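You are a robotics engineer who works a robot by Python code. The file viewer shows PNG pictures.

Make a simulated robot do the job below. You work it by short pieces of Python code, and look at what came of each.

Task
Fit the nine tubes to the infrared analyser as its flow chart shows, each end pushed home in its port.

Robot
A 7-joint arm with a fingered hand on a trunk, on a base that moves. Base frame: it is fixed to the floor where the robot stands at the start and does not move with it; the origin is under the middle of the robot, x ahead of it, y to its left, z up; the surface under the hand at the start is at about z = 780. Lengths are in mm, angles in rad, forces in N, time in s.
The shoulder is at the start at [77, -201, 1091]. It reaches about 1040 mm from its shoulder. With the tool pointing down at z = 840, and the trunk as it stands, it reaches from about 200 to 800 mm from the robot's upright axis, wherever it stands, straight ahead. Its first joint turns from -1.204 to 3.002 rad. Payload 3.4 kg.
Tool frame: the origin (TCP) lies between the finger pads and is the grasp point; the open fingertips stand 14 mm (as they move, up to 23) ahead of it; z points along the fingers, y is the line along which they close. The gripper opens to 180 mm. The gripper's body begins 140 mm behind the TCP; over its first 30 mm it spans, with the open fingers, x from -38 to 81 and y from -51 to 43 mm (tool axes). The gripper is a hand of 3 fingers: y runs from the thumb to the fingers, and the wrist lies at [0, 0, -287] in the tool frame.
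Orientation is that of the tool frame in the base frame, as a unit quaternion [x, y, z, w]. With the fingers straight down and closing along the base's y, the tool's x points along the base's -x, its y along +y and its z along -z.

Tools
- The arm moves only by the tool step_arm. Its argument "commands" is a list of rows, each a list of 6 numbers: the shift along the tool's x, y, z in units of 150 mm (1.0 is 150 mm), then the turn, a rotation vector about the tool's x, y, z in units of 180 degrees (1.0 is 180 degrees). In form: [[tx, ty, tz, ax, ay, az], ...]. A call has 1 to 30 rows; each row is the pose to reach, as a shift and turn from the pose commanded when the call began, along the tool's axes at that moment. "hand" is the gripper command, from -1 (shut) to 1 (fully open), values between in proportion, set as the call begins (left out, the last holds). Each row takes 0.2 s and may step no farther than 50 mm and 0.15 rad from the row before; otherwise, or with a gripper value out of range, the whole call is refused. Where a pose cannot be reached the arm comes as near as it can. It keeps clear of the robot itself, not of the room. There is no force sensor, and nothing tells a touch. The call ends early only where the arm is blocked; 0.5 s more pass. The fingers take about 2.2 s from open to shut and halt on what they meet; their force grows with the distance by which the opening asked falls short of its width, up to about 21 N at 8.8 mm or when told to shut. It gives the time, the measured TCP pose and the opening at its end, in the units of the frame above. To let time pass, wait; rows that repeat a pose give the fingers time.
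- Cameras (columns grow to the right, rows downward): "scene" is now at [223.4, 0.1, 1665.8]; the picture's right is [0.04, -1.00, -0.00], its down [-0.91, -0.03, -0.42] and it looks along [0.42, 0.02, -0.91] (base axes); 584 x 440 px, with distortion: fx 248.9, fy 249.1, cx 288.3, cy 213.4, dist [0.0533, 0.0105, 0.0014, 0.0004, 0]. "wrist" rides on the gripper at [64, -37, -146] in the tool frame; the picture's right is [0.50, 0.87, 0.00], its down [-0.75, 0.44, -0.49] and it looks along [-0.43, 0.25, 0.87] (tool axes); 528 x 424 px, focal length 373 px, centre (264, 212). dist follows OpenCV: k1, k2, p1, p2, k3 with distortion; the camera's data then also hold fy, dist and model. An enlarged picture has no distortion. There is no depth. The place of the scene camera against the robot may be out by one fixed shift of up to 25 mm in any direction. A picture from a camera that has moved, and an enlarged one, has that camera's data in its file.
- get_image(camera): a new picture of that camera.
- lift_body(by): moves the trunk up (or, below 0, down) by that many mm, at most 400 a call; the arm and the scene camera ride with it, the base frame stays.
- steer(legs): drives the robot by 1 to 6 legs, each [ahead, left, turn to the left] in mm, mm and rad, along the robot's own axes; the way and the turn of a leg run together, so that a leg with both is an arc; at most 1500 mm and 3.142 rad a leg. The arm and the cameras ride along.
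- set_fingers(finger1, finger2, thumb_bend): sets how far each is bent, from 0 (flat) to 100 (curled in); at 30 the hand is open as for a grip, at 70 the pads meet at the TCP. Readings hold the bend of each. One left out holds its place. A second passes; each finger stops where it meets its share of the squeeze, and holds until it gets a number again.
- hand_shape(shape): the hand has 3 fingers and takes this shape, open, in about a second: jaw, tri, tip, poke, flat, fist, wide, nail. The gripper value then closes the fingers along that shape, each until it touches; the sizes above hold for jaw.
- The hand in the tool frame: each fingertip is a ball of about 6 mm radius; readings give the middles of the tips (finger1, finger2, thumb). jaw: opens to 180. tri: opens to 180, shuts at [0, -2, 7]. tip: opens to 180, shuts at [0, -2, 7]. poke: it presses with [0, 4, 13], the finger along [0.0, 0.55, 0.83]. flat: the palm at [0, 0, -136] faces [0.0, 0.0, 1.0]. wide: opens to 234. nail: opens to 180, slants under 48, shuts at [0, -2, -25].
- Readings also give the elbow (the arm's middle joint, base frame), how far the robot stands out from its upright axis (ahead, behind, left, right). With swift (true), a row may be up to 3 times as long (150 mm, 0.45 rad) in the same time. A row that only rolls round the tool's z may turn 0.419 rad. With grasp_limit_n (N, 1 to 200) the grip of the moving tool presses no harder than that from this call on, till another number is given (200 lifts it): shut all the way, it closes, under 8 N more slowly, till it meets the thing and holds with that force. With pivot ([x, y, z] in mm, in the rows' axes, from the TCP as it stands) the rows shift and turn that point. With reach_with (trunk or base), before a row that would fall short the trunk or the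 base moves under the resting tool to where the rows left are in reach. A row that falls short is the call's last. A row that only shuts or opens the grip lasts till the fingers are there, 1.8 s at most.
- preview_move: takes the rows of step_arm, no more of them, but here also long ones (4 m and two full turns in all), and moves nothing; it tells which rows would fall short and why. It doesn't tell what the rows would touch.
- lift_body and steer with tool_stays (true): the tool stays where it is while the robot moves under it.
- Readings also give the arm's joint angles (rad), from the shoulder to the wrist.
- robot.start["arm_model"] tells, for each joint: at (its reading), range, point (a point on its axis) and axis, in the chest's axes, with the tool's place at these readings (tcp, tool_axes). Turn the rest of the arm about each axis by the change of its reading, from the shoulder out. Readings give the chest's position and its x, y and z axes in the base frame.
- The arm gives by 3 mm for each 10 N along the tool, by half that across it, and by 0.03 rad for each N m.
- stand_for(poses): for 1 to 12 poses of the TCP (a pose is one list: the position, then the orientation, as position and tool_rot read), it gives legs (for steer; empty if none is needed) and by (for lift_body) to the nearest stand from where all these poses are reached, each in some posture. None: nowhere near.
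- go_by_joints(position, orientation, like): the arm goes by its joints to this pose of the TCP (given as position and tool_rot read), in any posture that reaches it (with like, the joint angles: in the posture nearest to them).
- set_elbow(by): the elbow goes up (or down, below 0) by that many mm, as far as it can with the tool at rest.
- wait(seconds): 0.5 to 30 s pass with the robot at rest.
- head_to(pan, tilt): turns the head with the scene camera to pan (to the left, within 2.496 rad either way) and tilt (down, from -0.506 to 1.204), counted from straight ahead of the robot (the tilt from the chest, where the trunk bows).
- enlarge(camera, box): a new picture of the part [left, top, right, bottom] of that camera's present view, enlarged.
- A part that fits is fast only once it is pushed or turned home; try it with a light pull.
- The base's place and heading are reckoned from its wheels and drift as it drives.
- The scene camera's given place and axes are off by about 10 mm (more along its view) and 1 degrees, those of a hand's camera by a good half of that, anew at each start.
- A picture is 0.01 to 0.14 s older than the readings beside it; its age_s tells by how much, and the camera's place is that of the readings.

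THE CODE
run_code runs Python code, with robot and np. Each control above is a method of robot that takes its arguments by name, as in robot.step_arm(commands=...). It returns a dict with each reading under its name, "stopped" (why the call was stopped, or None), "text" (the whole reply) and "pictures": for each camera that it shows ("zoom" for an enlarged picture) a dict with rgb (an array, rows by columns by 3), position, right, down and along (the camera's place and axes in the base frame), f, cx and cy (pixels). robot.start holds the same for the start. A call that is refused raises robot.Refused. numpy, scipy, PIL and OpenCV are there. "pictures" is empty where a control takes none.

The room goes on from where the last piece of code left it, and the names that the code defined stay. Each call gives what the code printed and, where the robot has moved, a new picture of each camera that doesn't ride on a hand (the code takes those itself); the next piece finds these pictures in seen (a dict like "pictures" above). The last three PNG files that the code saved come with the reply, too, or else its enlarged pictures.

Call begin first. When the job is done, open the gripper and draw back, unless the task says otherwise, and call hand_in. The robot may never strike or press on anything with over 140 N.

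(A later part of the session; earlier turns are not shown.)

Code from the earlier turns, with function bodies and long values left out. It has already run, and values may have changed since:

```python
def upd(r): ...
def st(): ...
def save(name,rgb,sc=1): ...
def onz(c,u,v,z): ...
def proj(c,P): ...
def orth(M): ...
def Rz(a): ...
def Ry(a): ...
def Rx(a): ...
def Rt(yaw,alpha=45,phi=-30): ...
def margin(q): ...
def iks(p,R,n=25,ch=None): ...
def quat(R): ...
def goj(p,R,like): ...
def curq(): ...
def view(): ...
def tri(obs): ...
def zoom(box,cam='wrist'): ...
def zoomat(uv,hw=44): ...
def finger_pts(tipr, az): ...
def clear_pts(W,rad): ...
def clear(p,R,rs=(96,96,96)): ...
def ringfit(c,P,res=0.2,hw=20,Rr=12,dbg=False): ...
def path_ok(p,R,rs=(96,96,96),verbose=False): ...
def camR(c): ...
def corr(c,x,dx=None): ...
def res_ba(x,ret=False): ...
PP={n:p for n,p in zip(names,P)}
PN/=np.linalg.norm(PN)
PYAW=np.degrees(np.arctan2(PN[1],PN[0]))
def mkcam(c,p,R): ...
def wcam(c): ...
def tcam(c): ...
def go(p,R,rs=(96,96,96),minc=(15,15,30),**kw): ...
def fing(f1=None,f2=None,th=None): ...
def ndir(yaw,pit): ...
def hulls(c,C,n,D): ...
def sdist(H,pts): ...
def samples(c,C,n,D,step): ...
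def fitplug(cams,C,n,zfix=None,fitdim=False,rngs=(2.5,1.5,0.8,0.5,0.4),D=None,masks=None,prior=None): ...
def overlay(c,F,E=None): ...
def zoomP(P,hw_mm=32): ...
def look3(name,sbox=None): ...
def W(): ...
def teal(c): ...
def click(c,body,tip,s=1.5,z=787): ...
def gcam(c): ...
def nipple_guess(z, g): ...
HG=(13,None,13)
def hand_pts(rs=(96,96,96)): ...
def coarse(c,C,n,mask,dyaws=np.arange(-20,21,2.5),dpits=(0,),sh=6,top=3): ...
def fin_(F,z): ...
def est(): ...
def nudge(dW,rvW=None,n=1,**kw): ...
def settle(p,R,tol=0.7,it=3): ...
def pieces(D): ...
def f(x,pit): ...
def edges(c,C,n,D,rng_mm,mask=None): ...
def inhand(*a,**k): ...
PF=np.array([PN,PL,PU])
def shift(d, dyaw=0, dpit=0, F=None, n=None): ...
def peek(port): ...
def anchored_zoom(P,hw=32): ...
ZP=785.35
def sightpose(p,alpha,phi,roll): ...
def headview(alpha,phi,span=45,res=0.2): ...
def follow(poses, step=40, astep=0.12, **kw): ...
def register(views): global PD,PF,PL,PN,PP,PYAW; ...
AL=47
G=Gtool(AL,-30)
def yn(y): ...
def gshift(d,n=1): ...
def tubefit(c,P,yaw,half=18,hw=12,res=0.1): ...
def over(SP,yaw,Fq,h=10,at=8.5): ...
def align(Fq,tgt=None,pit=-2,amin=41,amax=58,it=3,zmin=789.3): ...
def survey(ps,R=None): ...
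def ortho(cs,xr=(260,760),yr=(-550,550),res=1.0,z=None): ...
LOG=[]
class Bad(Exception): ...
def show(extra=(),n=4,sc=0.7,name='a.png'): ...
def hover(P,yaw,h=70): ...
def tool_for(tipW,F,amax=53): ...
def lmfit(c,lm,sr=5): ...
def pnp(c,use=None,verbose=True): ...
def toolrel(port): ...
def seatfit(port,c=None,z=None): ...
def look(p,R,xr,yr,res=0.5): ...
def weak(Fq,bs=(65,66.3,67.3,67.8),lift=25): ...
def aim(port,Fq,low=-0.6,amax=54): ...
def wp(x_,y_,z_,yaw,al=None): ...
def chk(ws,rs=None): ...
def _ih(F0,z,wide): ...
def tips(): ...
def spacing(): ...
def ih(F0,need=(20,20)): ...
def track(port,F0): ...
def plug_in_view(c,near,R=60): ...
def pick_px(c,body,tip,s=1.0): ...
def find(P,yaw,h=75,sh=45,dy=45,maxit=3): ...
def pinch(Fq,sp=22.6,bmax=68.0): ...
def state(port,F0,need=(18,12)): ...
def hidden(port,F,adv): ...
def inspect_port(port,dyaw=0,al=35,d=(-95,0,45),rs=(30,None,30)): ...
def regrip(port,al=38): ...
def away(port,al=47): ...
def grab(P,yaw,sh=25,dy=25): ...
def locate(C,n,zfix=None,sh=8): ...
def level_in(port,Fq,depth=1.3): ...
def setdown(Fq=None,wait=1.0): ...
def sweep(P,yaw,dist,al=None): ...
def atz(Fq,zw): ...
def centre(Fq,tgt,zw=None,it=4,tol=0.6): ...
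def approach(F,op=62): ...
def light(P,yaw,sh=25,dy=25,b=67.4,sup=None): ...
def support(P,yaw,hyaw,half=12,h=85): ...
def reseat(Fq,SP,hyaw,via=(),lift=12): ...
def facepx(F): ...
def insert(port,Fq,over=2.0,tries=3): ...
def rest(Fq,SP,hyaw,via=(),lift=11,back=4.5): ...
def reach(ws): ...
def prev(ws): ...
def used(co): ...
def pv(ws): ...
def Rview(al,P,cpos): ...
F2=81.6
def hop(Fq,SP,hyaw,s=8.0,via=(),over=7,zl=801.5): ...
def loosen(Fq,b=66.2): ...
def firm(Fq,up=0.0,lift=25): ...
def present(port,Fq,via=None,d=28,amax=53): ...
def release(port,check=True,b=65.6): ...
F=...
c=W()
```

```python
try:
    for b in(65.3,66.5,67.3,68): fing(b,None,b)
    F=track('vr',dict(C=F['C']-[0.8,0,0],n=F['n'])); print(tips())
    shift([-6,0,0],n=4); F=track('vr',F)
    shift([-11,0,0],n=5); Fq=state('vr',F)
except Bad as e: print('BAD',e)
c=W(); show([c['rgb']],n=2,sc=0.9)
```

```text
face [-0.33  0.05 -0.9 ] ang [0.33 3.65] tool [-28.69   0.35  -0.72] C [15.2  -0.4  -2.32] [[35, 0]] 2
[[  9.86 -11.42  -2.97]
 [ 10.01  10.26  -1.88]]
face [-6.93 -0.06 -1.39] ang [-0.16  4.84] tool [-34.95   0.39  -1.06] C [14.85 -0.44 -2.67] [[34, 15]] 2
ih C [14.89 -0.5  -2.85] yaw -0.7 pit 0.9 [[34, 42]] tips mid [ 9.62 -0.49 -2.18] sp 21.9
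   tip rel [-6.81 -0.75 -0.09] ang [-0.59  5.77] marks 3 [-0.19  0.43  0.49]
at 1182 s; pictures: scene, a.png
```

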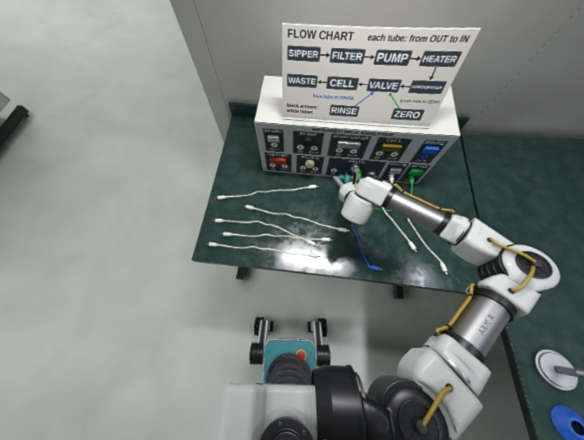

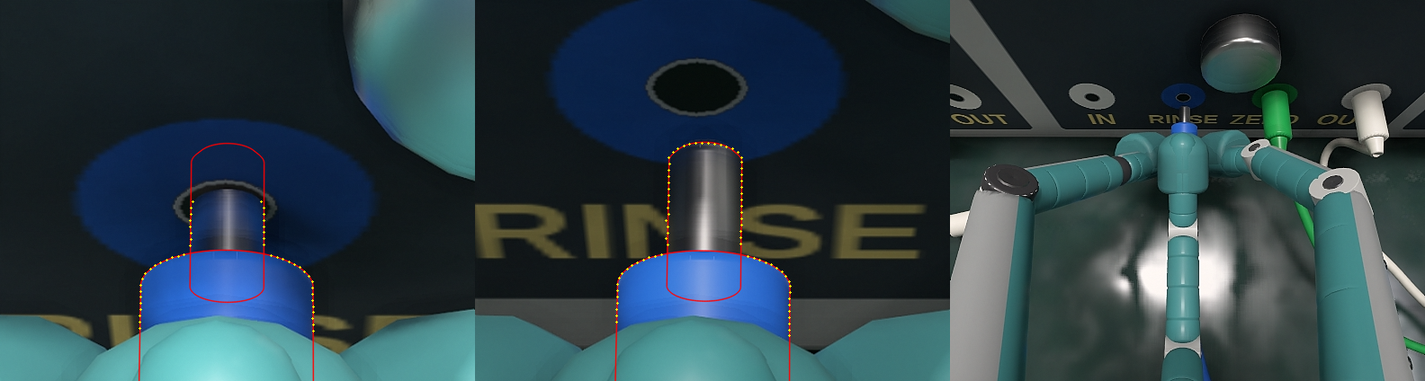

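```python
try:
    Fq=aim('vr',Fq,low=-0.2,amax=49); Fq=insert('vr',Fq,over=1.2); F=release('vr')
except Bad as e: print('BAD',e)
c=W(); show([c['rgb']],n=5,sc=0.8)
```

```text
ih C [14.75 -0.52 -2.54] yaw -0.8 pit 1.6 [[34, 41]] tips mid [ 9.62 -0.49 -2.18] sp 21.9
   tip rel [-11.39  -0.89  -0.24] ang [-0.24  0.61] marks 4 [ 0.84  0.38 -0.24]
ih C [14.82 -0.53 -2.73] yaw -0.8 pit 1.7 [[34, 43]] tips mid [ 9.62 -0.49 -2.18] sp 21.9
   tip rel [-4.74 -0.01 -0.36] ang [-0.23  0.67] marks 3 [-0.15  0.52 -0.06]
face [-14.06   0.46  -0.49] ang [-0.18  0.66] tool [-41.91   0.87   2.41] C [14.85 -0.53 -2.79] [[34, 42]] 3
face [-13.26  -0.3   -0.25] ang [-0.31  0.8 ] tool [-41.07   0.17   2.53] C [14.8  -0.53 -2.71] [[34, 42]] 3
face [-12.18  -0.13   0.06] ang [-0.24  0.71] tool [-39.91   0.31   2.71] C [14.72 -0.53 -2.55] [[34, 42]] 3
face [-11.11   0.01  -0.47] ang [-0.22  0.69] tool [-38.87   0.46   2.25] C [14.76 -0.54 -2.62] [[34, 34]] 3
face [-10.31  -0.39  -0.59] ang [0.01 0.14] tool [-38.07  -0.03   2.33] C [14.76 -0.51 -2.69] [[34, 27]] 3
face [-9.02 -0.19 -0.86] ang [0.81 0.07] tool [-36.75  -0.08   2.05] C [14.73 -0.45 -2.67] [[33, 22]] 3
face [-7.56 -0.29  0.06] ang [ 0.19 -0.33] tool [-35.35   0.08   3.36] C [14.79 -0.53 -2.95] [[33, 16]] 4
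face [-5.67 -0.23  0.07] ang [-0.12  0.02] tool [-33.35   0.25   2.94] C [14.67 -0.57 -2.61] [[34, 10]] 3
face [-3.92 -0.1   0.12] ang [-0.18 -0.06] tool [-31.61   0.42   3.11] C [14.7  -0.6  -2.72] [[34, 4]] 3
face [-2.43  0.04  0.39] ang [-0.27 -1.33] tool [-30.01   0.6    3.65] C [14.59 -0.63 -2.7 ] [[32, 0]] 3
face [-0.43  0.12  0.19] ang [-0.57 -1.01] tool [-27.97   0.79   3.28] C [14.53 -0.65 -2.6 ] [[32, 0]] 3
remaining 1.6300178808415589
   tool [-27.97   0.79   3.28] tips [  9.86 -11.42  -2.97   9.37  10.44  -1.38] 3
   tool [-27.29   0.89   3.3 ] tips [  9.41 -11.44  -2.16   9.37  10.44  -1.38] 3
vr seat: face [-0.98  0.03  0.12] ang [-0.59  0.94] [[139, 0]] marks 5
at 1199 s; pictures: scene, a.png
```

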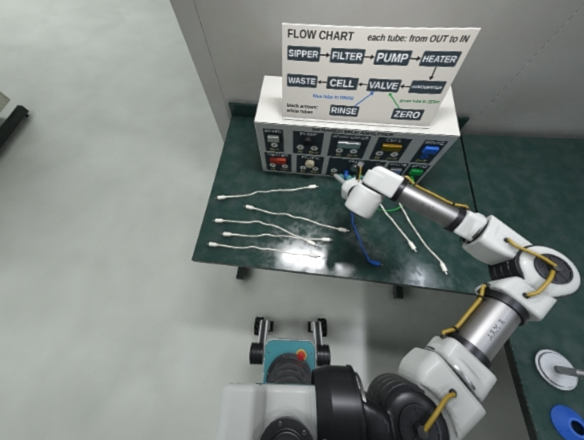

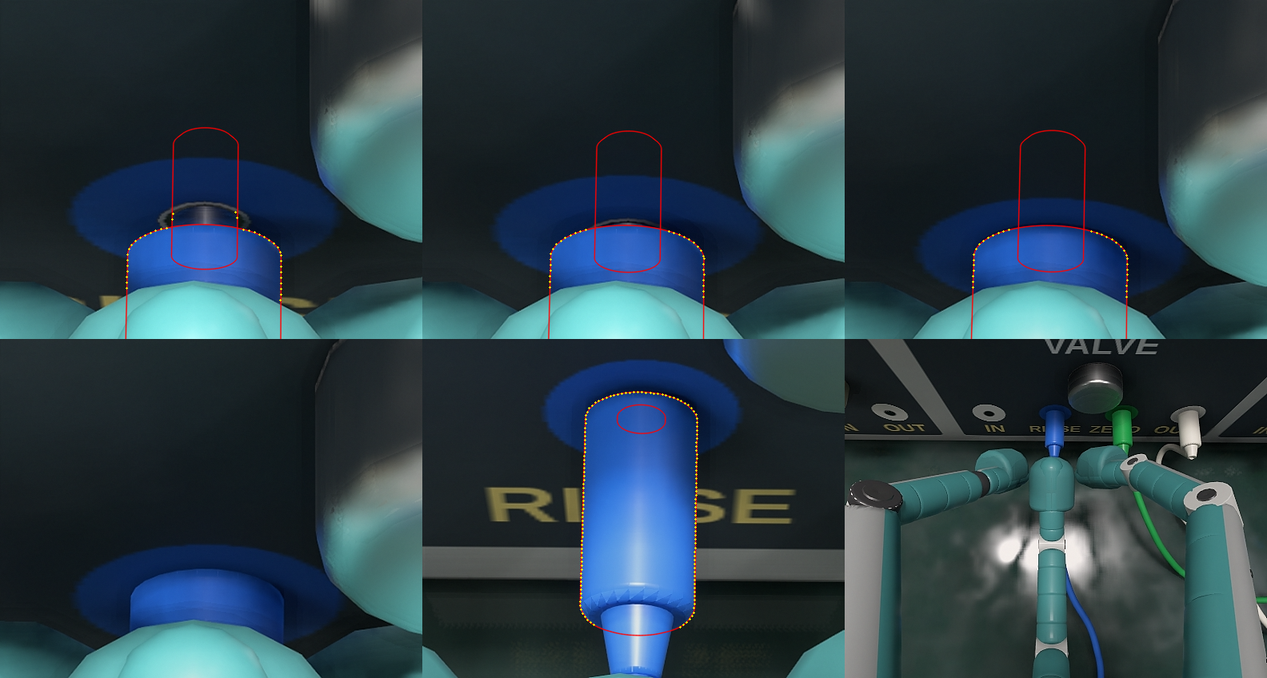

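```python
def regrip(port,al=44,op=64.3):
    RG=Rz(PYAW)@Ry(al-AL); R=RG@G.T; n0=RG.T@PN; tgt=np.array([16.0,0.0,-2.0]); p=PP[port]-13.8*PN-RG@tgt
    go(p+PF.T@np.array([-45,0,40]),R,(24,None,24)); fing(op,F2,op)
    follow([(p+PF.T@np.array([-12,0,14]),R),(p+PF.T@np.array([-2,0,2]),R)],step=12); settle(p+PF.T@np.array([-1,0,1]),R,tol=1)
    F=track(port,dict(C=tgt+[1,0,-1],n=n0))
    for i in range(3):
        d=F['C']-tgt
        if np.abs(d).max()<0.7 or np.abs(d).max()>5: break
        gshift(d*0.85); F=track(port,dict(C=tgt,n=F['n']))
    for b in(65.8,66.7,67.4,68): fing(b,None,b)
    return track(port,dict(C=F['C']-[0.8,0,0],n=F['n']))
try:
    F=regrip('vr')
    for i in range(3):
        shift([1.3,0,0]); F=track('vr',dict(C=F['C']-[0.3,0,0],n=F['n'])); print(tips().ravel())
    F=release('vr')
except Bad as e: print('BAD',e)
c=W(); show([c['rgb']],n=5,sc=0.8)
```

```text
face [-0.22  0.03 -0.88] ang [-0.49  2.66] tool [-30.97  -0.25   2.29] C [17.5   0.34 -4.67] [[40, 0]] 2
face [-0.42 -0.03 -0.51] ang [-0.52  3.34] tool [-29.27  -0.84   0.1 ] C [15.73  0.89 -2.17] [[38, 0]] 2
face [-0.49 -0.03 -0.36] ang [-0.49  3.61] tool [-29.27   0.12  -0.32] C [15.69 -0.07 -1.68] [[40, 0]] 2
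face [-0.31 -0.12 -0.69] ang [0.94 3.55] tool [-28.95   0.43   0.27] C [15.5 -0.8 -2.6] [[36, 0]] 3
face [-0.38 -0.17 -0.6 ] ang [1.03 3.57] tool [-28.76   0.41   0.22] C [15.25 -0.84 -2.43] [[36, 0]] 3
[ 10.14 -11.25  -3.13   9.5   10.34  -1.26]
face [-0.15 -0.23 -0.33] ang [1.32 2.55] tool [-27.44  -0.22   0.21] C [14.19 -0.35 -1.83] [[33, 0]] 3
[  8.93 -12.17  -1.25  10.46  11.43  -0.36]
face [-0.39  0.02  0.  ] ang [0.14 0.64] tool [-27.24  -0.23   0.64] C [13.74  0.19 -1.48] [[31, 0]] 3
[  9.04 -10.81  -0.73   8.88  10.48  -1.84]
vr seat: face [-0.36  0.01  0.05] ang [-0.05  0.25] [[138, 0]] marks 5
at 1217 s; pictures: scene, a.png
```

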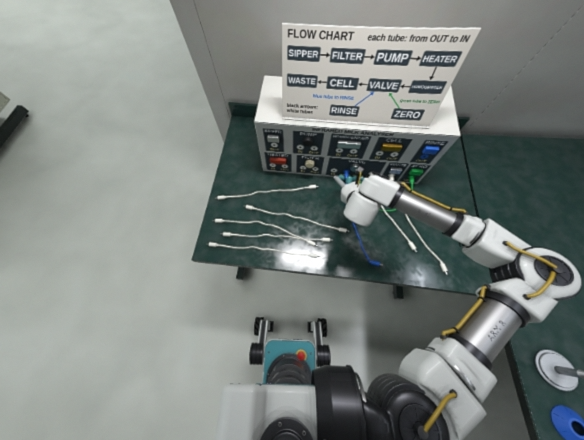

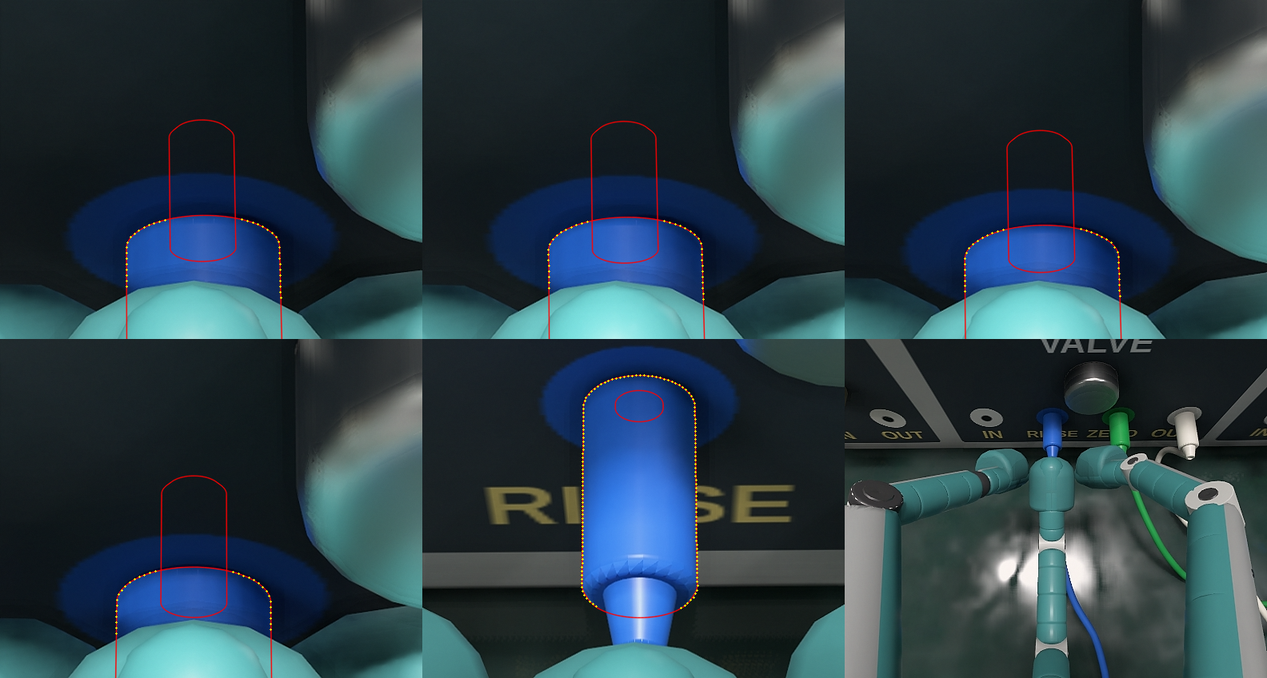

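```python
insert.__defaults__=(3.5,3)
away('vr'); vs=survey([(470,-170,1030),(470,60,1030),(490,250,1030),(490,430,1030)])
save('a.png',ortho(vs,(290,730),(-400,560),0.7))
```

```text
at 1228 s; pictures: scene, a.png
```

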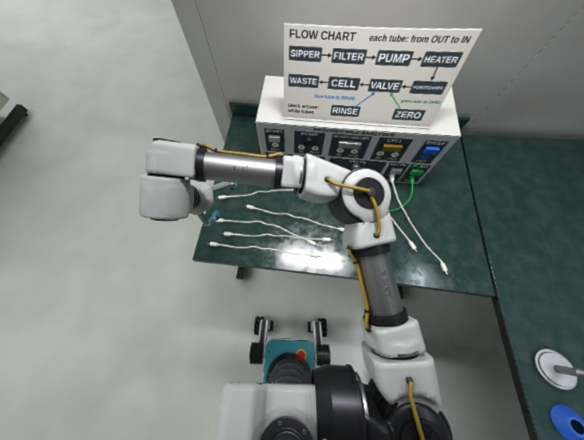

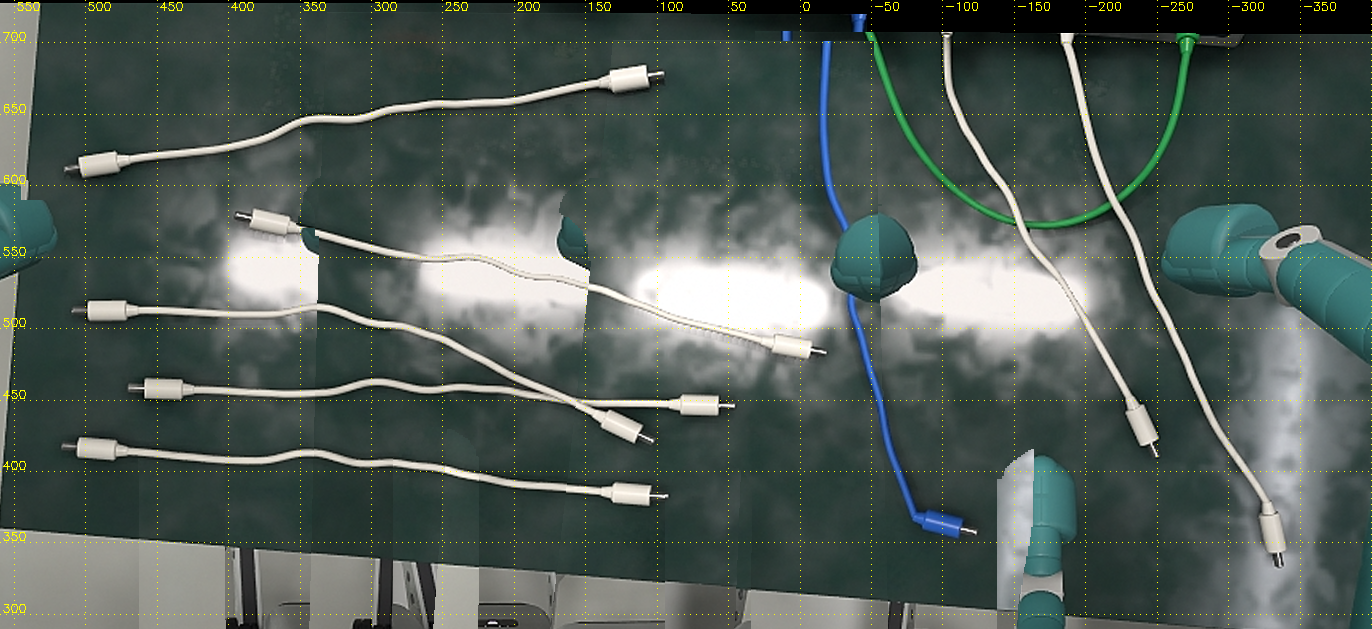

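```python
LOG.clear()
ws=[wp(470,50,1020,-20,55),wp(440,-200,980,-80,50),wp(400,-310,920,-140,47),hover([360,-331],-170,90)]
r=pv(chk(ws,(48,50,48)))
try:
    assert 'every row' in r['text']; follow(ws,step=45,astep=0.14); st()
    F=find([360,-331],-170,sh=20,dy=20)
except (Bad,AssertionError) as e: print('BAD',e)
c=W(); show([c['rgb']],n=1,sc=1); st()
```

```text
chk [56.36 49.78 46.25 -0.    0.02]
every row is in reach
fingertips at the last pose, as now bent (base frame): [[348.0, -291.0, 886.0], [409.0, -321.0, 835.0], [362.0, -371.0, 886.0]]
t 1235.6 pos [382.2, -327.1, 874.9] q [0.163, 0.916, -0.124, -0.344] w 65.6 J [2.107, 1.028, -2.316, 1.127, -1.353, 2.032, 1.894] elbow [227.3, -311.7, 1187.3]
plug [ 358.58 -329.88  784.53] yaw -168.9 pit -0.1 [[124, 37]]
t 1236.3 pos [382.2, -327.3, 859.9] q [0.163, 0.916, -0.124, -0.346] w 65.6 J [2.077, 1.025, -2.314, 1.122, -1.351, 2.007, 1.894] elbow [228.6, -315.1, 1177.0]
at 1236 s; pictures: scene, a.png
```

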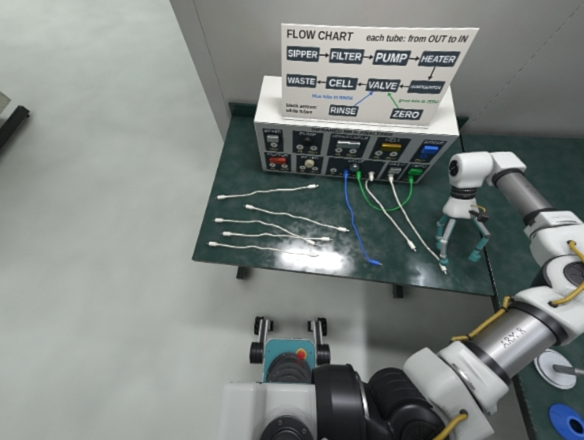

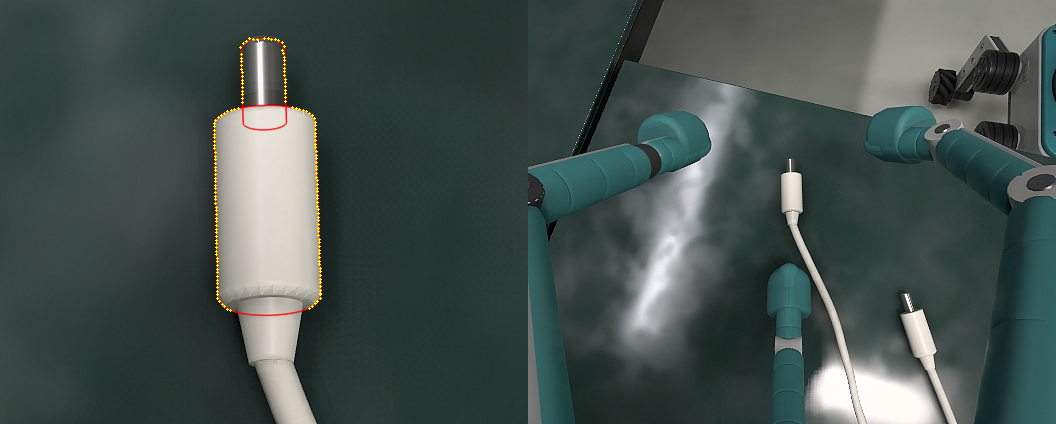

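```python
GC=np.array([17.2,0.2,-4.8])
try:
    Fq=approach(F); print(est()[0])
    for b_ in(65,66.3,67.3): fing(b_,None,b_)
    Fq=ih(dict(C=Fq['C']-[0.7,0,0],n=Fq['n']),need=(15,8))
    gshift([0,0,4],n=2); Fq=ih(Fq,need=(15,8))
    gshift([-3,0,25],n=4); Fq=ih(Fq,need=(15,8))
    upd(robot.wait(seconds=4)); Fq=ih(Fq,need=(15,8))
except Bad as e: print('BAD',e)
c=W(); show([c['rgb']],n=5,sc=0.8)
```

```text
ih C [16.95 -0.68 -5.8 ] yaw 0.2 pit 0.1 [[36, 33]] tips mid [14.1  -0.23  2.62] sp 41.6
ih C [17.04 -0.56 -5.75] yaw 0.3 pit 0.2 [[36, 34]] tips mid [14.1  -0.23  2.62] sp 41.6
ih C [17.47  1.04 -3.82] yaw 0.3 pit 0.3 [[41, 32]] tips mid [14.1  -0.23  2.62] sp 41.6
ih C [16.69  0.21 -4.24] yaw 0.3 pit 0.2 [[37, 33]] tips mid [14.1  -0.23  2.62] sp 41.6
ih C [17.24  0.19 -5.49] yaw 0.3 pit 0.2 [[37, 32]] tips mid [14.1  -0.23  2.62] sp 41.6
  centred [17.06  0.18 -5.  ]
[ 375.51 -325.57  790.39]
ih C [16.53  0.14 -5.9 ] yaw -2.6 pit 0.3 [[34, 35]] tips mid [ 9.46  0.25 -0.96] sp 21.6
ih C [16.44  0.09 -5.92] yaw -2.9 pit -0.2 [[33, 31]] tips mid [ 9.73  0.63 -0.16] sp 22.4
ih C [16.49  0.09 -5.93] yaw -3.1 pit 0.2 [[33, 25]] tips mid [ 9.73  0.63 -0.16] sp 22.4
ih C [16.48  0.09 -5.9 ] yaw -3.1 pit 0.4 [[33, 23]] tips mid [ 9.73  0.63 -0.16] sp 22.4
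at 1251 s; pictures: scene, a.png
```

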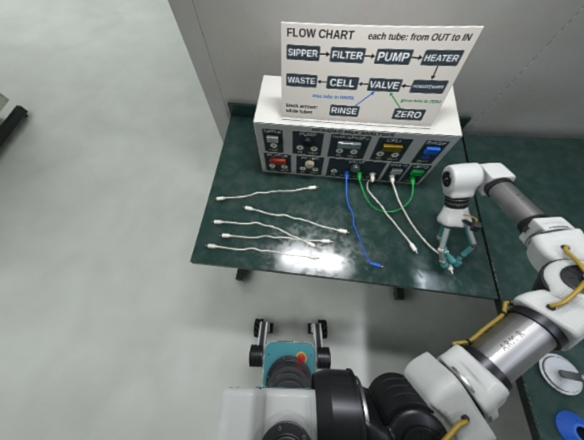

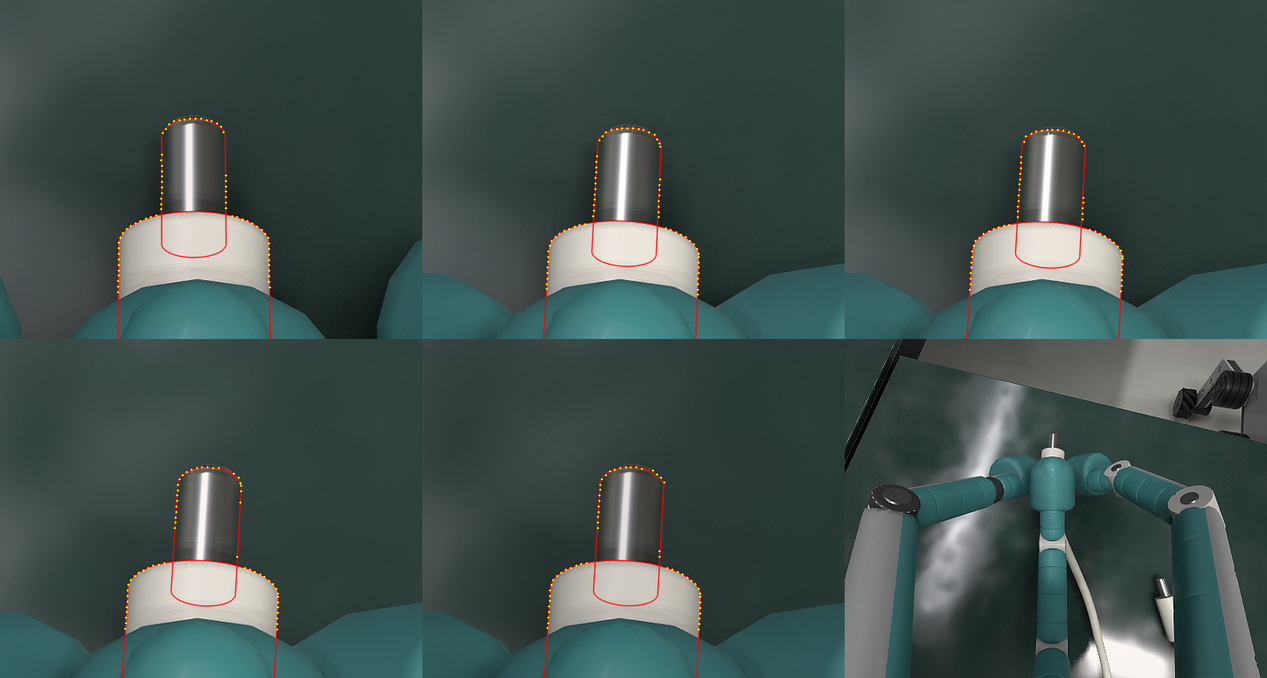

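```python
try:
    follow([wp(392,-322,850,-160),wp(410,-320,875,-145)],step=10,astep=0.06); Fq=ih(Fq,need=(15,8))
    upd(robot.wait(seconds=3)); Fq=ih(Fq,need=(15,8))
except Bad as e: print('BAD',e)
c=W(); show([c['rgb']],n=2,sc=0.8)
```

```text
ih C [17.53  0.02 -8.22] yaw -2.9 pit 1.0 [[35, 36]] tips mid [ 9.73  0.63 -0.16] sp 22.4
ih C [17.46  0.04 -8.06] yaw -3.0 pit 1.7 [[33, 38]] tips mid [ 9.73  0.63 -0.16] sp 22.4
at 1257 s; pictures: scene, a.png
```

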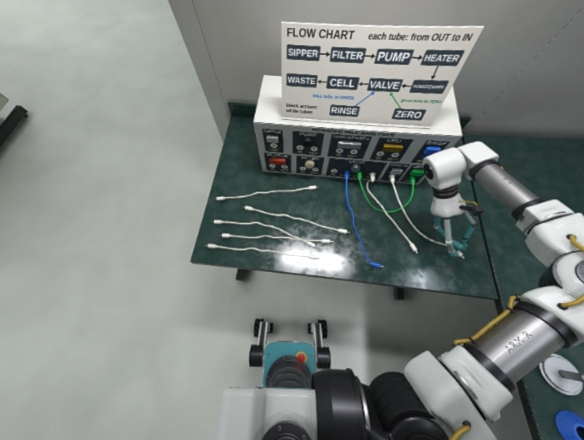

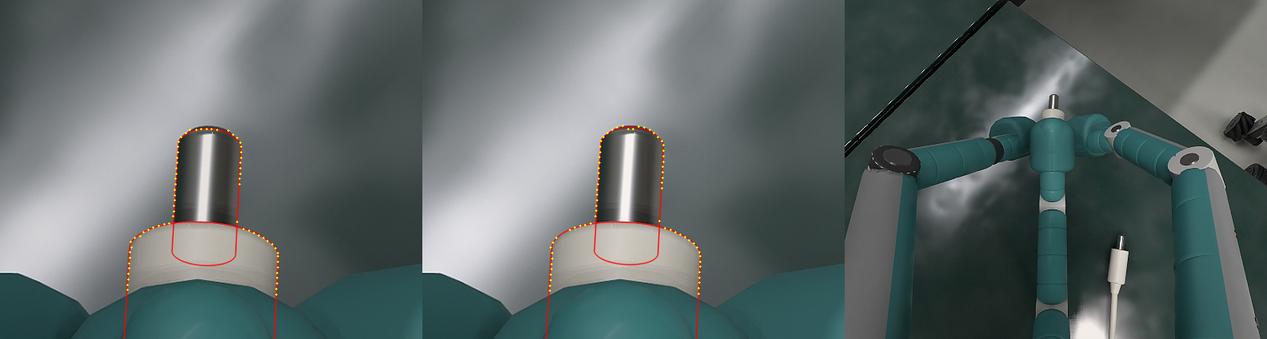

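```python
Fq['C']=np.array([16.5,0.1,-5.9])
ws=chk([wp(445,-305,910,-105),wp(495,-265,940,-55),wp(570,-195,960,-15)]); r=pv(ws)
try:
    assert 'every row' in r['text']
    follow(ws,step=14,astep=0.11); Fq=ih(Fq,need=(15,8))
    Fq=present('cout',Fq,amax=55,d=20); 
except (Bad,AssertionError) as e: print('BAD',e)
z=zoom([340,120,470,218],'scene'); c=W(); show([c['rgb'],z['rgb']],n=1,sc=0.9)
```

```text
chk [ 90.69 100.76  80.64  -0.     0.02]
every row is in reach
fingertips at the last pose, as now bent (base frame): [[576.0, -209.0, 958.0], [575.0, -198.0, 986.0], [582.0, -187.0, 959.0]]
ih C [16.29  0.07 -6.55] yaw -3.0 pit -2.5 [[31, 33]] tips mid [ 9.73  0.63 -0.16] sp 22.4
[ 63.39 172.83 236.89   0.     0.51]
ih C [16.27  0.09 -6.53] yaw -3.5 pit -2.2 [[33, 39]] tips mid [ 9.73  0.63 -0.16] sp 22.4
   tip rel [-19.69  -1.49  -0.82] ang [-0.37  0.16] marks 12 [ 0.09 -0.13  1.03]
at 1265 s; pictures: scene, a.png
```

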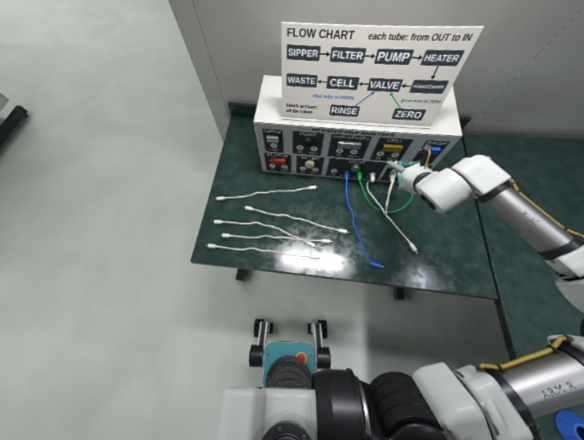

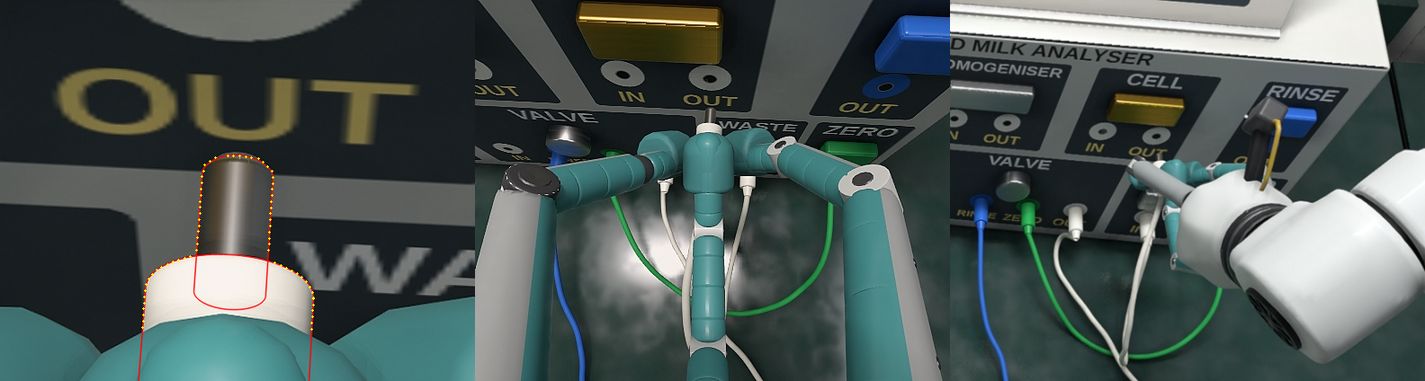

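```python
def deepen(port,F):
    tgt=np.array([16.3,0.0,-2.0]); fing(65.6,None,65.6); F=track(port,dict(C=F['C']+[0.3,0,0],n=F['n']))
    for i in range(3):
        d=F['C']-tgt
        if np.abs(d).max()<0.8: break
        if np.abs(d).max()>6.5: raise Bad('far')
        gshift(d*0.9,n=2); F=track(port,dict(C=F['C']-d*0.9,n=F['n']))
    for b in(66.7,67.4,68): fing(b,None,b)
    return track(port,dict(C=F['C']-[0.5,0,0],n=F['n']))
def pushhome(port,F,over=4.0):
    rem=max(-F['face'][0]-0.4,0)+over; k=int(np.ceil(rem/1.35))
    for i in range(k):
        shift([rem/k,0,0])
        if i>=k-2: F=track(port,dict(C=F['C']-[0.5,0,0],n=F['n']))
    print(tips().ravel()); return F
try:
    Fq=aim('cout',Fq,low=-0.3,amax=53); Fq=insert('cout',Fq,over=0.0)
    F=deepen('cout',Fq)
except Bad as e: print('BAD',e)
c=W(); show([c['rgb']],n=5,sc=0.8)
```

```text
ih C [16.25  0.08 -6.56] yaw -3.4 pit -1.7 [[32, 42]] tips mid [ 9.73  0.63 -0.16] sp 22.4
   tip rel [-11.8    0.34  -0.02] ang [0.14 0.57] marks 8 [0.48 0.18 0.86]
ih C [16.38  0.09 -6.86] yaw -3.5 pit -1.6 [[32, 29]] tips mid [ 9.73  0.63 -0.16] sp 22.4
   tip rel [-3.3   0.05 -0.23] ang [0.1  0.72] marks 5 [0.36 0.17 0.46]
face [-12.99   0.18  -1.12] ang [ 0.07 -0.11] tool [-42.5   -0.92   4.79] C [16.24  0.09 -6.55] [[33, 35]] 5
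face [-11.9    0.17  -0.61] ang [ 0.08 -0.19] tool [-41.41  -0.92   5.37] C [16.26  0.08 -6.58] [[32, 37]] 5
face [-10.79   0.04  -0.14] ang [ 0.01 -0.35] tool [-40.28  -1.04   5.86] C [16.23  0.09 -6.56] [[31, 24]] 4
face [-9.8   0.54  0.01] ang [-1.35  0.63] tool [-39.23  -0.04   5.38] C [16.18 -0.08 -6.14] [[33, 21]] 3
face [-8.8  -0.32 -0.12] ang [0.67 1.08] tool [-38.38  -1.67   5.43] C [16.34  0.22 -6.43] [[33, 18]] 4
face [-7.59 -0.32  0.  ] ang [0.74 0.72] tool [-37.12  -1.7    5.68] C [16.28  0.24 -6.48] [[32, 16]] 3
face [-6.65 -0.29 -0.05] ang [0.92 1.26] tool [-36.17  -1.74   5.21] C [16.29  0.25 -6.19] [[33, 14]] 4
face [-4.44 -0.32  0.1 ] ang [0.74 0.54] tool [-33.91  -1.69   5.63] C [16.23  0.22 -6.3 ] [[33, 6]] 3
face [-3.41 -0.3  -0.01] ang [0.97 1.73] tool [-32.95  -1.78   5.13] C [16.31  0.27 -6.19] [[33, 5]] 5
remaining 3.407195136862033
   tool [-32.95  -1.78   5.13] tips [  9.29 -10.55  -0.77   9.9   11.93  -1.02] 5
   tool [-28.86  -1.72   5.82] tips [  8.01 -10.59  -0.46   9.9   11.93  -1.02] 2
face [-0.73 -0.15 -0.04] ang [-2.19  2.27] tool [-28.36  -1.93   6.2 ] C [14.43  1.48 -7.3 ] [[23, 1]] 2
face [-0.28  0.35 -0.73] ang [-2.17  2.38] tool [-29.29   0.24   0.84] C [15.89 -0.37 -2.75] [[36, 1]] 1
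face [-1.27 -0.14 -0.21] ang [0.22 3.24] tool [-29.79  -0.03   1.81] C [15.33 -1.11 -3.38] [[34, 0]] 3
at 1280 s; pictures: scene, a.png
```

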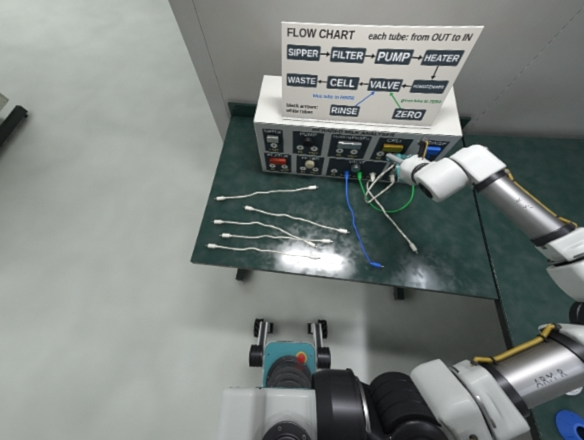

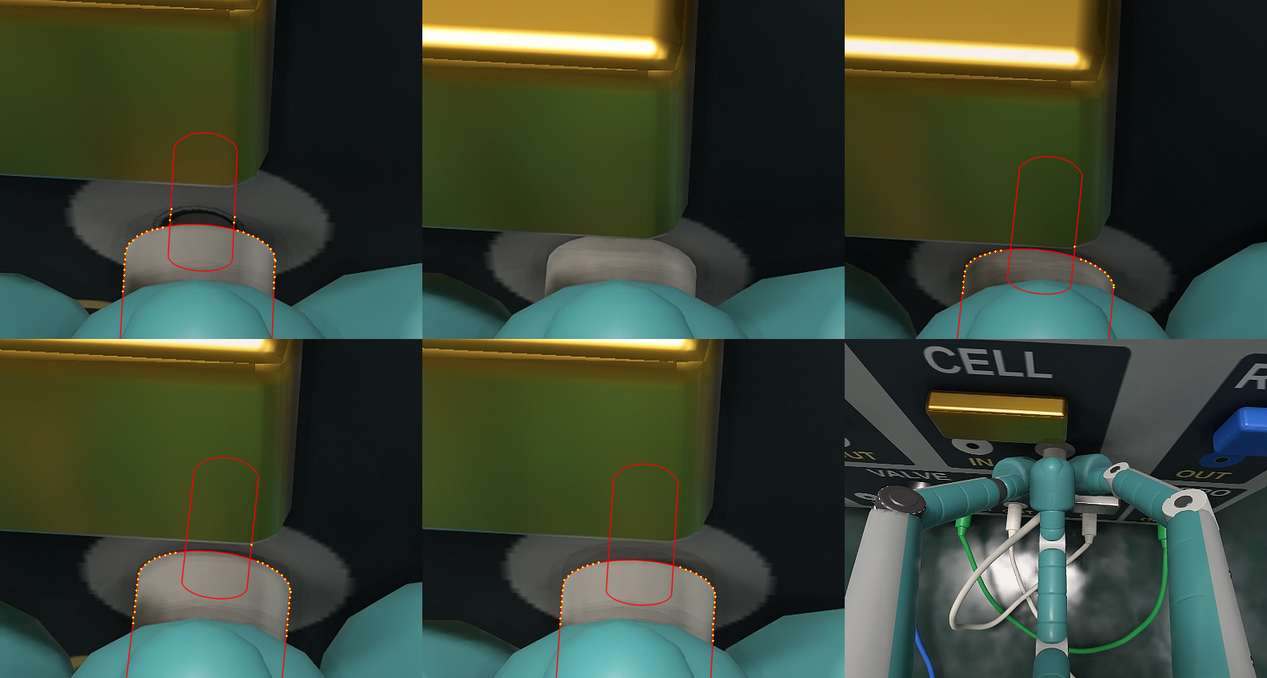

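```python
try:
    F=pushhome('cout',F); F=release('cout')
except Bad as e: print('BAD',e)
c=W(); z=zoom([330,130,460,228],'scene'); show([c['rgb'],z['rgb']],n=3,sc=0.8)
```

```text
face [-0.34 -0.03  0.  ] ang [-0.14  0.95] tool [-28.13   0.18   2.87] C [14.56 -1.06 -3.69] [[30, 0]] 5
face [-0.49 -0.05  0.17] ang [-0.09  0.09] tool [-27.5    0.17   2.96] C [13.79 -1.05 -3.38] [[29, 0]] 3
[  8.51 -12.03  -2.04  10.    10.96  -1.61]
cout seat: face [-0.39  0.01  0.04] ang [-0.09  0.16] [[136, 0]] marks 9
at 1287 s; pictures: scene, a.png
```

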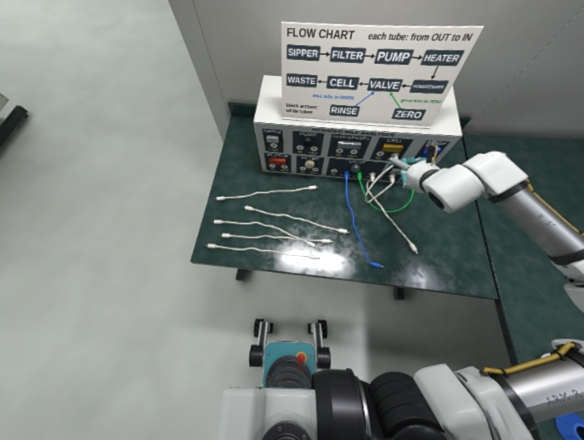

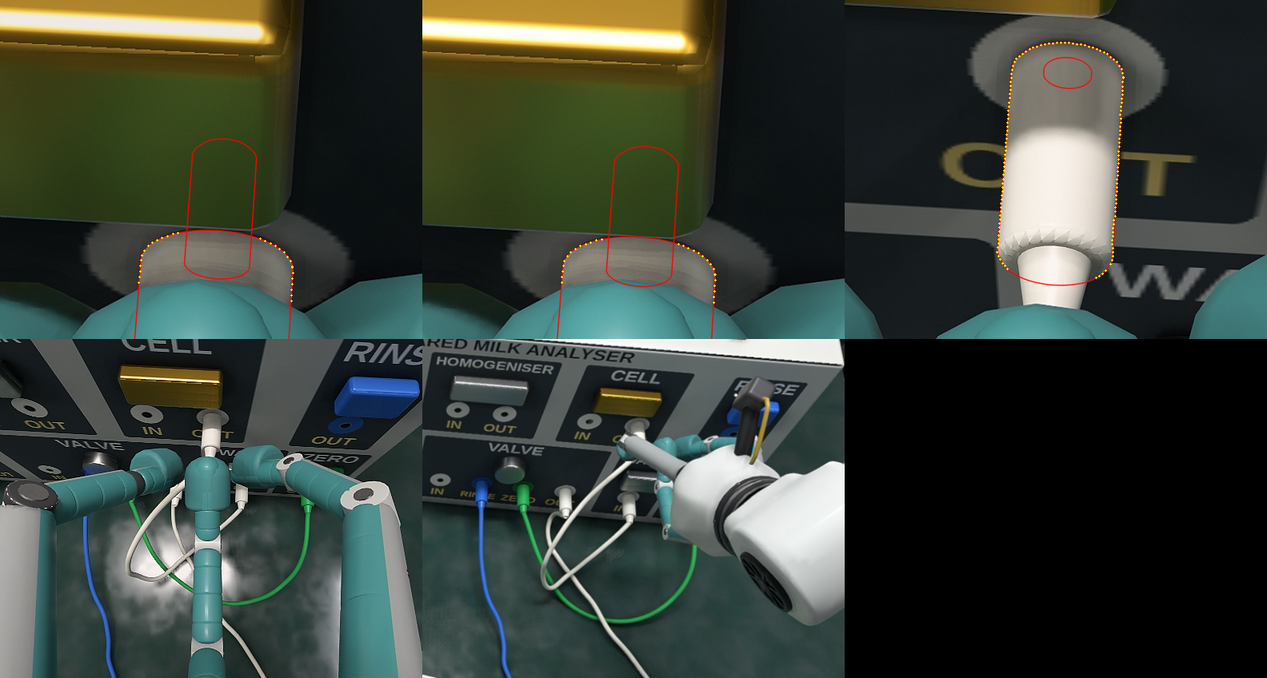

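```python
def take(P,yaw,sh=22,dy=22,b=67.3):
    F=find(P,yaw,sh=sh,dy=dy); Fq=approach(F); print('  tcp',est()[0])
    for b_ in(65,66.3,b): fing(b_,None,b_)
    Fq=ih(dict(C=Fq['C']-[0.7,0,0],n=Fq['n']),need=(15,8))
    gshift([0,0,4],n=2); Fq=ih(Fq,need=(15,8)); gshift([-2,0,20],n=3); return ih(Fq,need=(15,8))
def travel(ws,rs=None,step=45,astep=0.14):
    r=pv(chk(ws,rs))
    if 'every row' not in r['text']: raise Bad('reach')
    follow(ws,step=step,astep=astep)
OPEN=(48,50,48)
try:
    away('cout'); travel([wp(480,-200,1000,-60,50),wp(450,-220,930,-125,47),hover([431,-240],-152,85)],OPEN)
    Fq=take([431,-240],-152)
except Bad as e: print('BAD',e)
c=W(); show([c['rgb']],n=2,sc=0.8)
```

```text
chk [20.59 44.78 10.51 -0.    0.02]
BAD path
at 1291 s; pictures: scene, a.png
```

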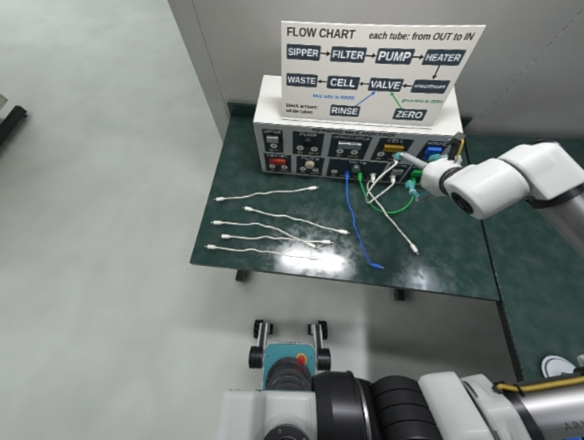

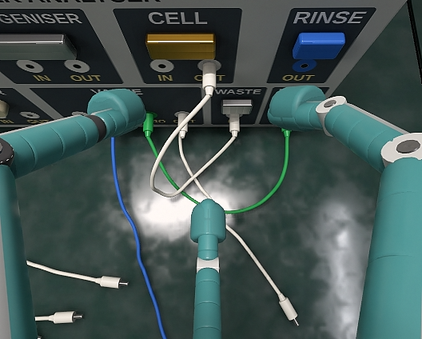

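```python
def find2(P,yaw,hyaw,h=75,sh=22,dy=22):
    p,R=hover(P,hyaw,h); go(p,R,(52,63,52),minc=(8,5,20)); c=W(); m=teal(c)
    cs=coarse(c,np.array([P[0],P[1],ZP]),yn(yaw),m,dyaws=np.arange(-dy,dy+1,5),sh=sh,top=1)
    C=onz(c,*proj(c,cs[0][1]),ZP); y=np.degrees(np.arctan2(cs[0][2][1],cs[0][2][0]))
    F=locate(C,yn(y),sh=5); LOG.append(F['im'])
    if F['inl'][0][0]<60: raise Bad('poor table fit')
    return F
def approach2(F,hyaw,op=62):
    RG=Rz(hyaw); R=RG@G.T; n0=RG.T@F['n']; gc=np.array([GC[0]-7+7*n0[0],GC[1]+7*n0[1],GC[2]]); p=F['C']-RG@gc
    fing(op,F2,op)
    ok=path_ok(p+[0,0,30],R,HG); assert ok[0]>8 and ok[2]>15 and ok[3]<3,ok
    follow([(p+[0,0,30],R)],step=25); follow([(p+[0,0,4],R)],step=10); settle(p+[0,0,1.5],R,tol=1.2,it=2)
    return centre(ih(dict(C=gc-[0,0,1.5],n=n0),need=(15,8)),gc,F['C'][2])
try:
    travel([wp(480,-200,1000,-60,50),wp(450,-220,930,-115,47),hover([431,-240],-133,85)],OPEN)
    F=find2([431,-240],-152,-133); Fq=approach2(F,-135)
    for b_ in(65,66.3,67.2): fing(b_,None,b_)
    Fq=ih(dict(C=Fq['C']-[0.7,0,0],n=Fq['n']),need=(15,8))
except Bad as e: print('BAD',e)
c=W(); show([c['rgb']],n=2,sc=0.8)
```

```text
chk [66.56 44.78 56.48 -0.    0.02]
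every row is in reach
fingertips at the last pose, as now bent (base frame): [[401.0, -211.0, 881.0], [464.0, -203.0, 835.0], [460.0, -266.0, 881.0]]
plug [ 433.86 -238.26  784.85] yaw -155.3 pit -0.5 [[124, 37]]
ih C [18.   -3.53 -5.81] yaw -20.3 pit 0.3 [[43, 42]] tips mid [13.45 -0.33  2.83] sp 41.8
ih C [16.78 -2.07 -5.16] yaw -20.3 pit 0.3 [[39, 42]] tips mid [13.45 -0.33  2.83] sp 41.8
  centred [16.71 -2.08 -4.97]
ih C [16.14 -2.17 -6.03] yaw -15.3 pit 0.5 [[30, 42]] tips mid [ 9.93 -0.39 -1.75] sp 22.2
at 1303 s; pictures: scene, a.png
```

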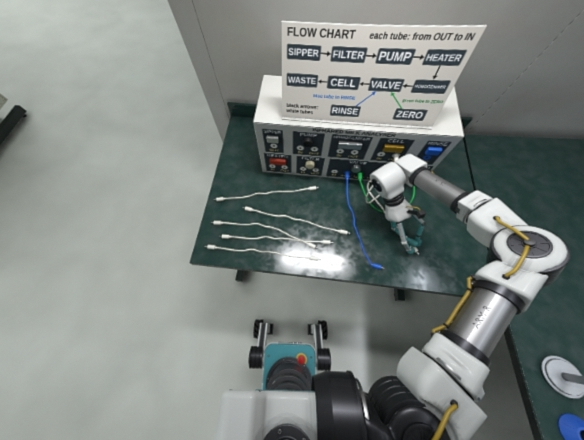

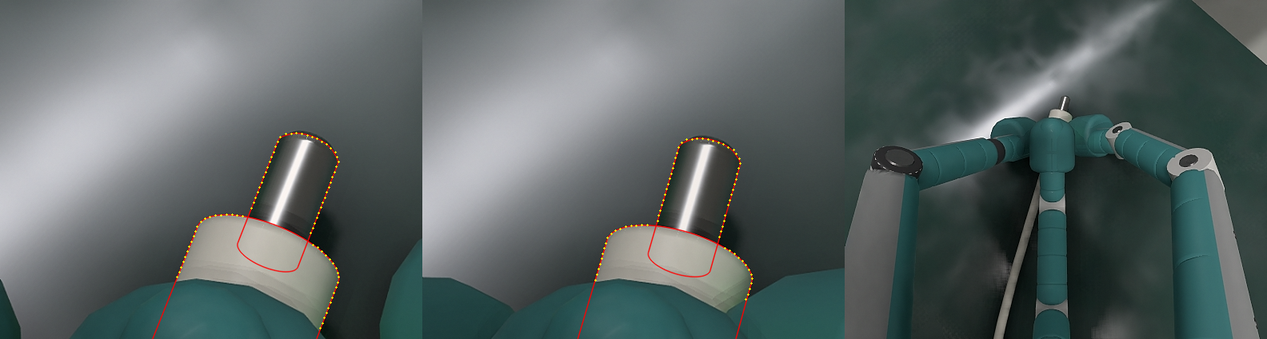

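```python
try:
    gshift([0,0,3],n=1); pe,Re=est(); piv=pe+Re@G@np.array([-5,4,0.])
    Rn=Rz(26)@Re; pn=piv+Rz(26)@(pe-piv)+[6,-6,0]
    follow([(pn,Rn)],step=6,astep=0.07); Fq=ih(Fq,need=(15,8))
    nudge([0,0,790.6-est()[0][2]]); fing(63,None,63); upd(robot.wait(seconds=2)); Fq=ih(Fq,need=(15,8))
    pe,Re=est(); RG=Re@G; C=pe+RG@atz(Fq,ZP); nW=RG@Fq['n']; yw=np.degrees(np.arctan2(nW[1],nW[0])); print(C,yw)
    nudge([0,0,20],n=2)
    F=dict(C=C,yaw=yw,n=yn(yw)); Fq=approach2(F,yw,op=63)
    for b_ in(65,66.3,67.3): fing(b_,None,b_)
    Fq=ih(dict(C=Fq['C']-[0.7,0,0],n=Fq['n']),need=(15,8)); gshift([0,0,4],n=2); gshift([-2,0,20],n=3); Fq=ih(Fq,need=(15,8))
except Bad as e: print('BAD',e)
c=W(); show([c['rgb']],n=5,sc=0.8)
```

```text
ih C [15.77 -1.8  -6.71] yaw -16.3 pit 0.3 [[27, 43]] tips mid [10.02 -0.57 -1.66] sp 22.6
ih C [17.35 -5.73 -5.01] yaw -33.1 pit -0.0 [[25, 37]] tips mid [12.66 -0.31  2.16] sp 38.9
[ 441.6  -249.99  785.35] -142.02510591243615
ih C [16.79  0.38 -6.64] yaw 0.3 pit 0.3 [[34, 38]] tips mid [12.66 -0.31  2.16] sp 38.9
ih C [16.9   0.14 -5.15] yaw 0.4 pit 0.3 [[37, 39]] tips mid [12.66 -0.31  2.16] sp 38.9
  centred [16.73  0.13 -4.7 ]
ih C [15.43 -0.42 -4.83] yaw 0.6 pit 0.2 [[32, 39]] tips mid [ 8.76 -0.12 -0.44] sp 23.8
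ih C [15.49 -0.66 -5.03] yaw 0.5 pit 0.0 [[33, 35]] tips mid [ 8.69  0.2  -0.44] sp 23.2
at 1320 s; pictures: scene, a.png
```

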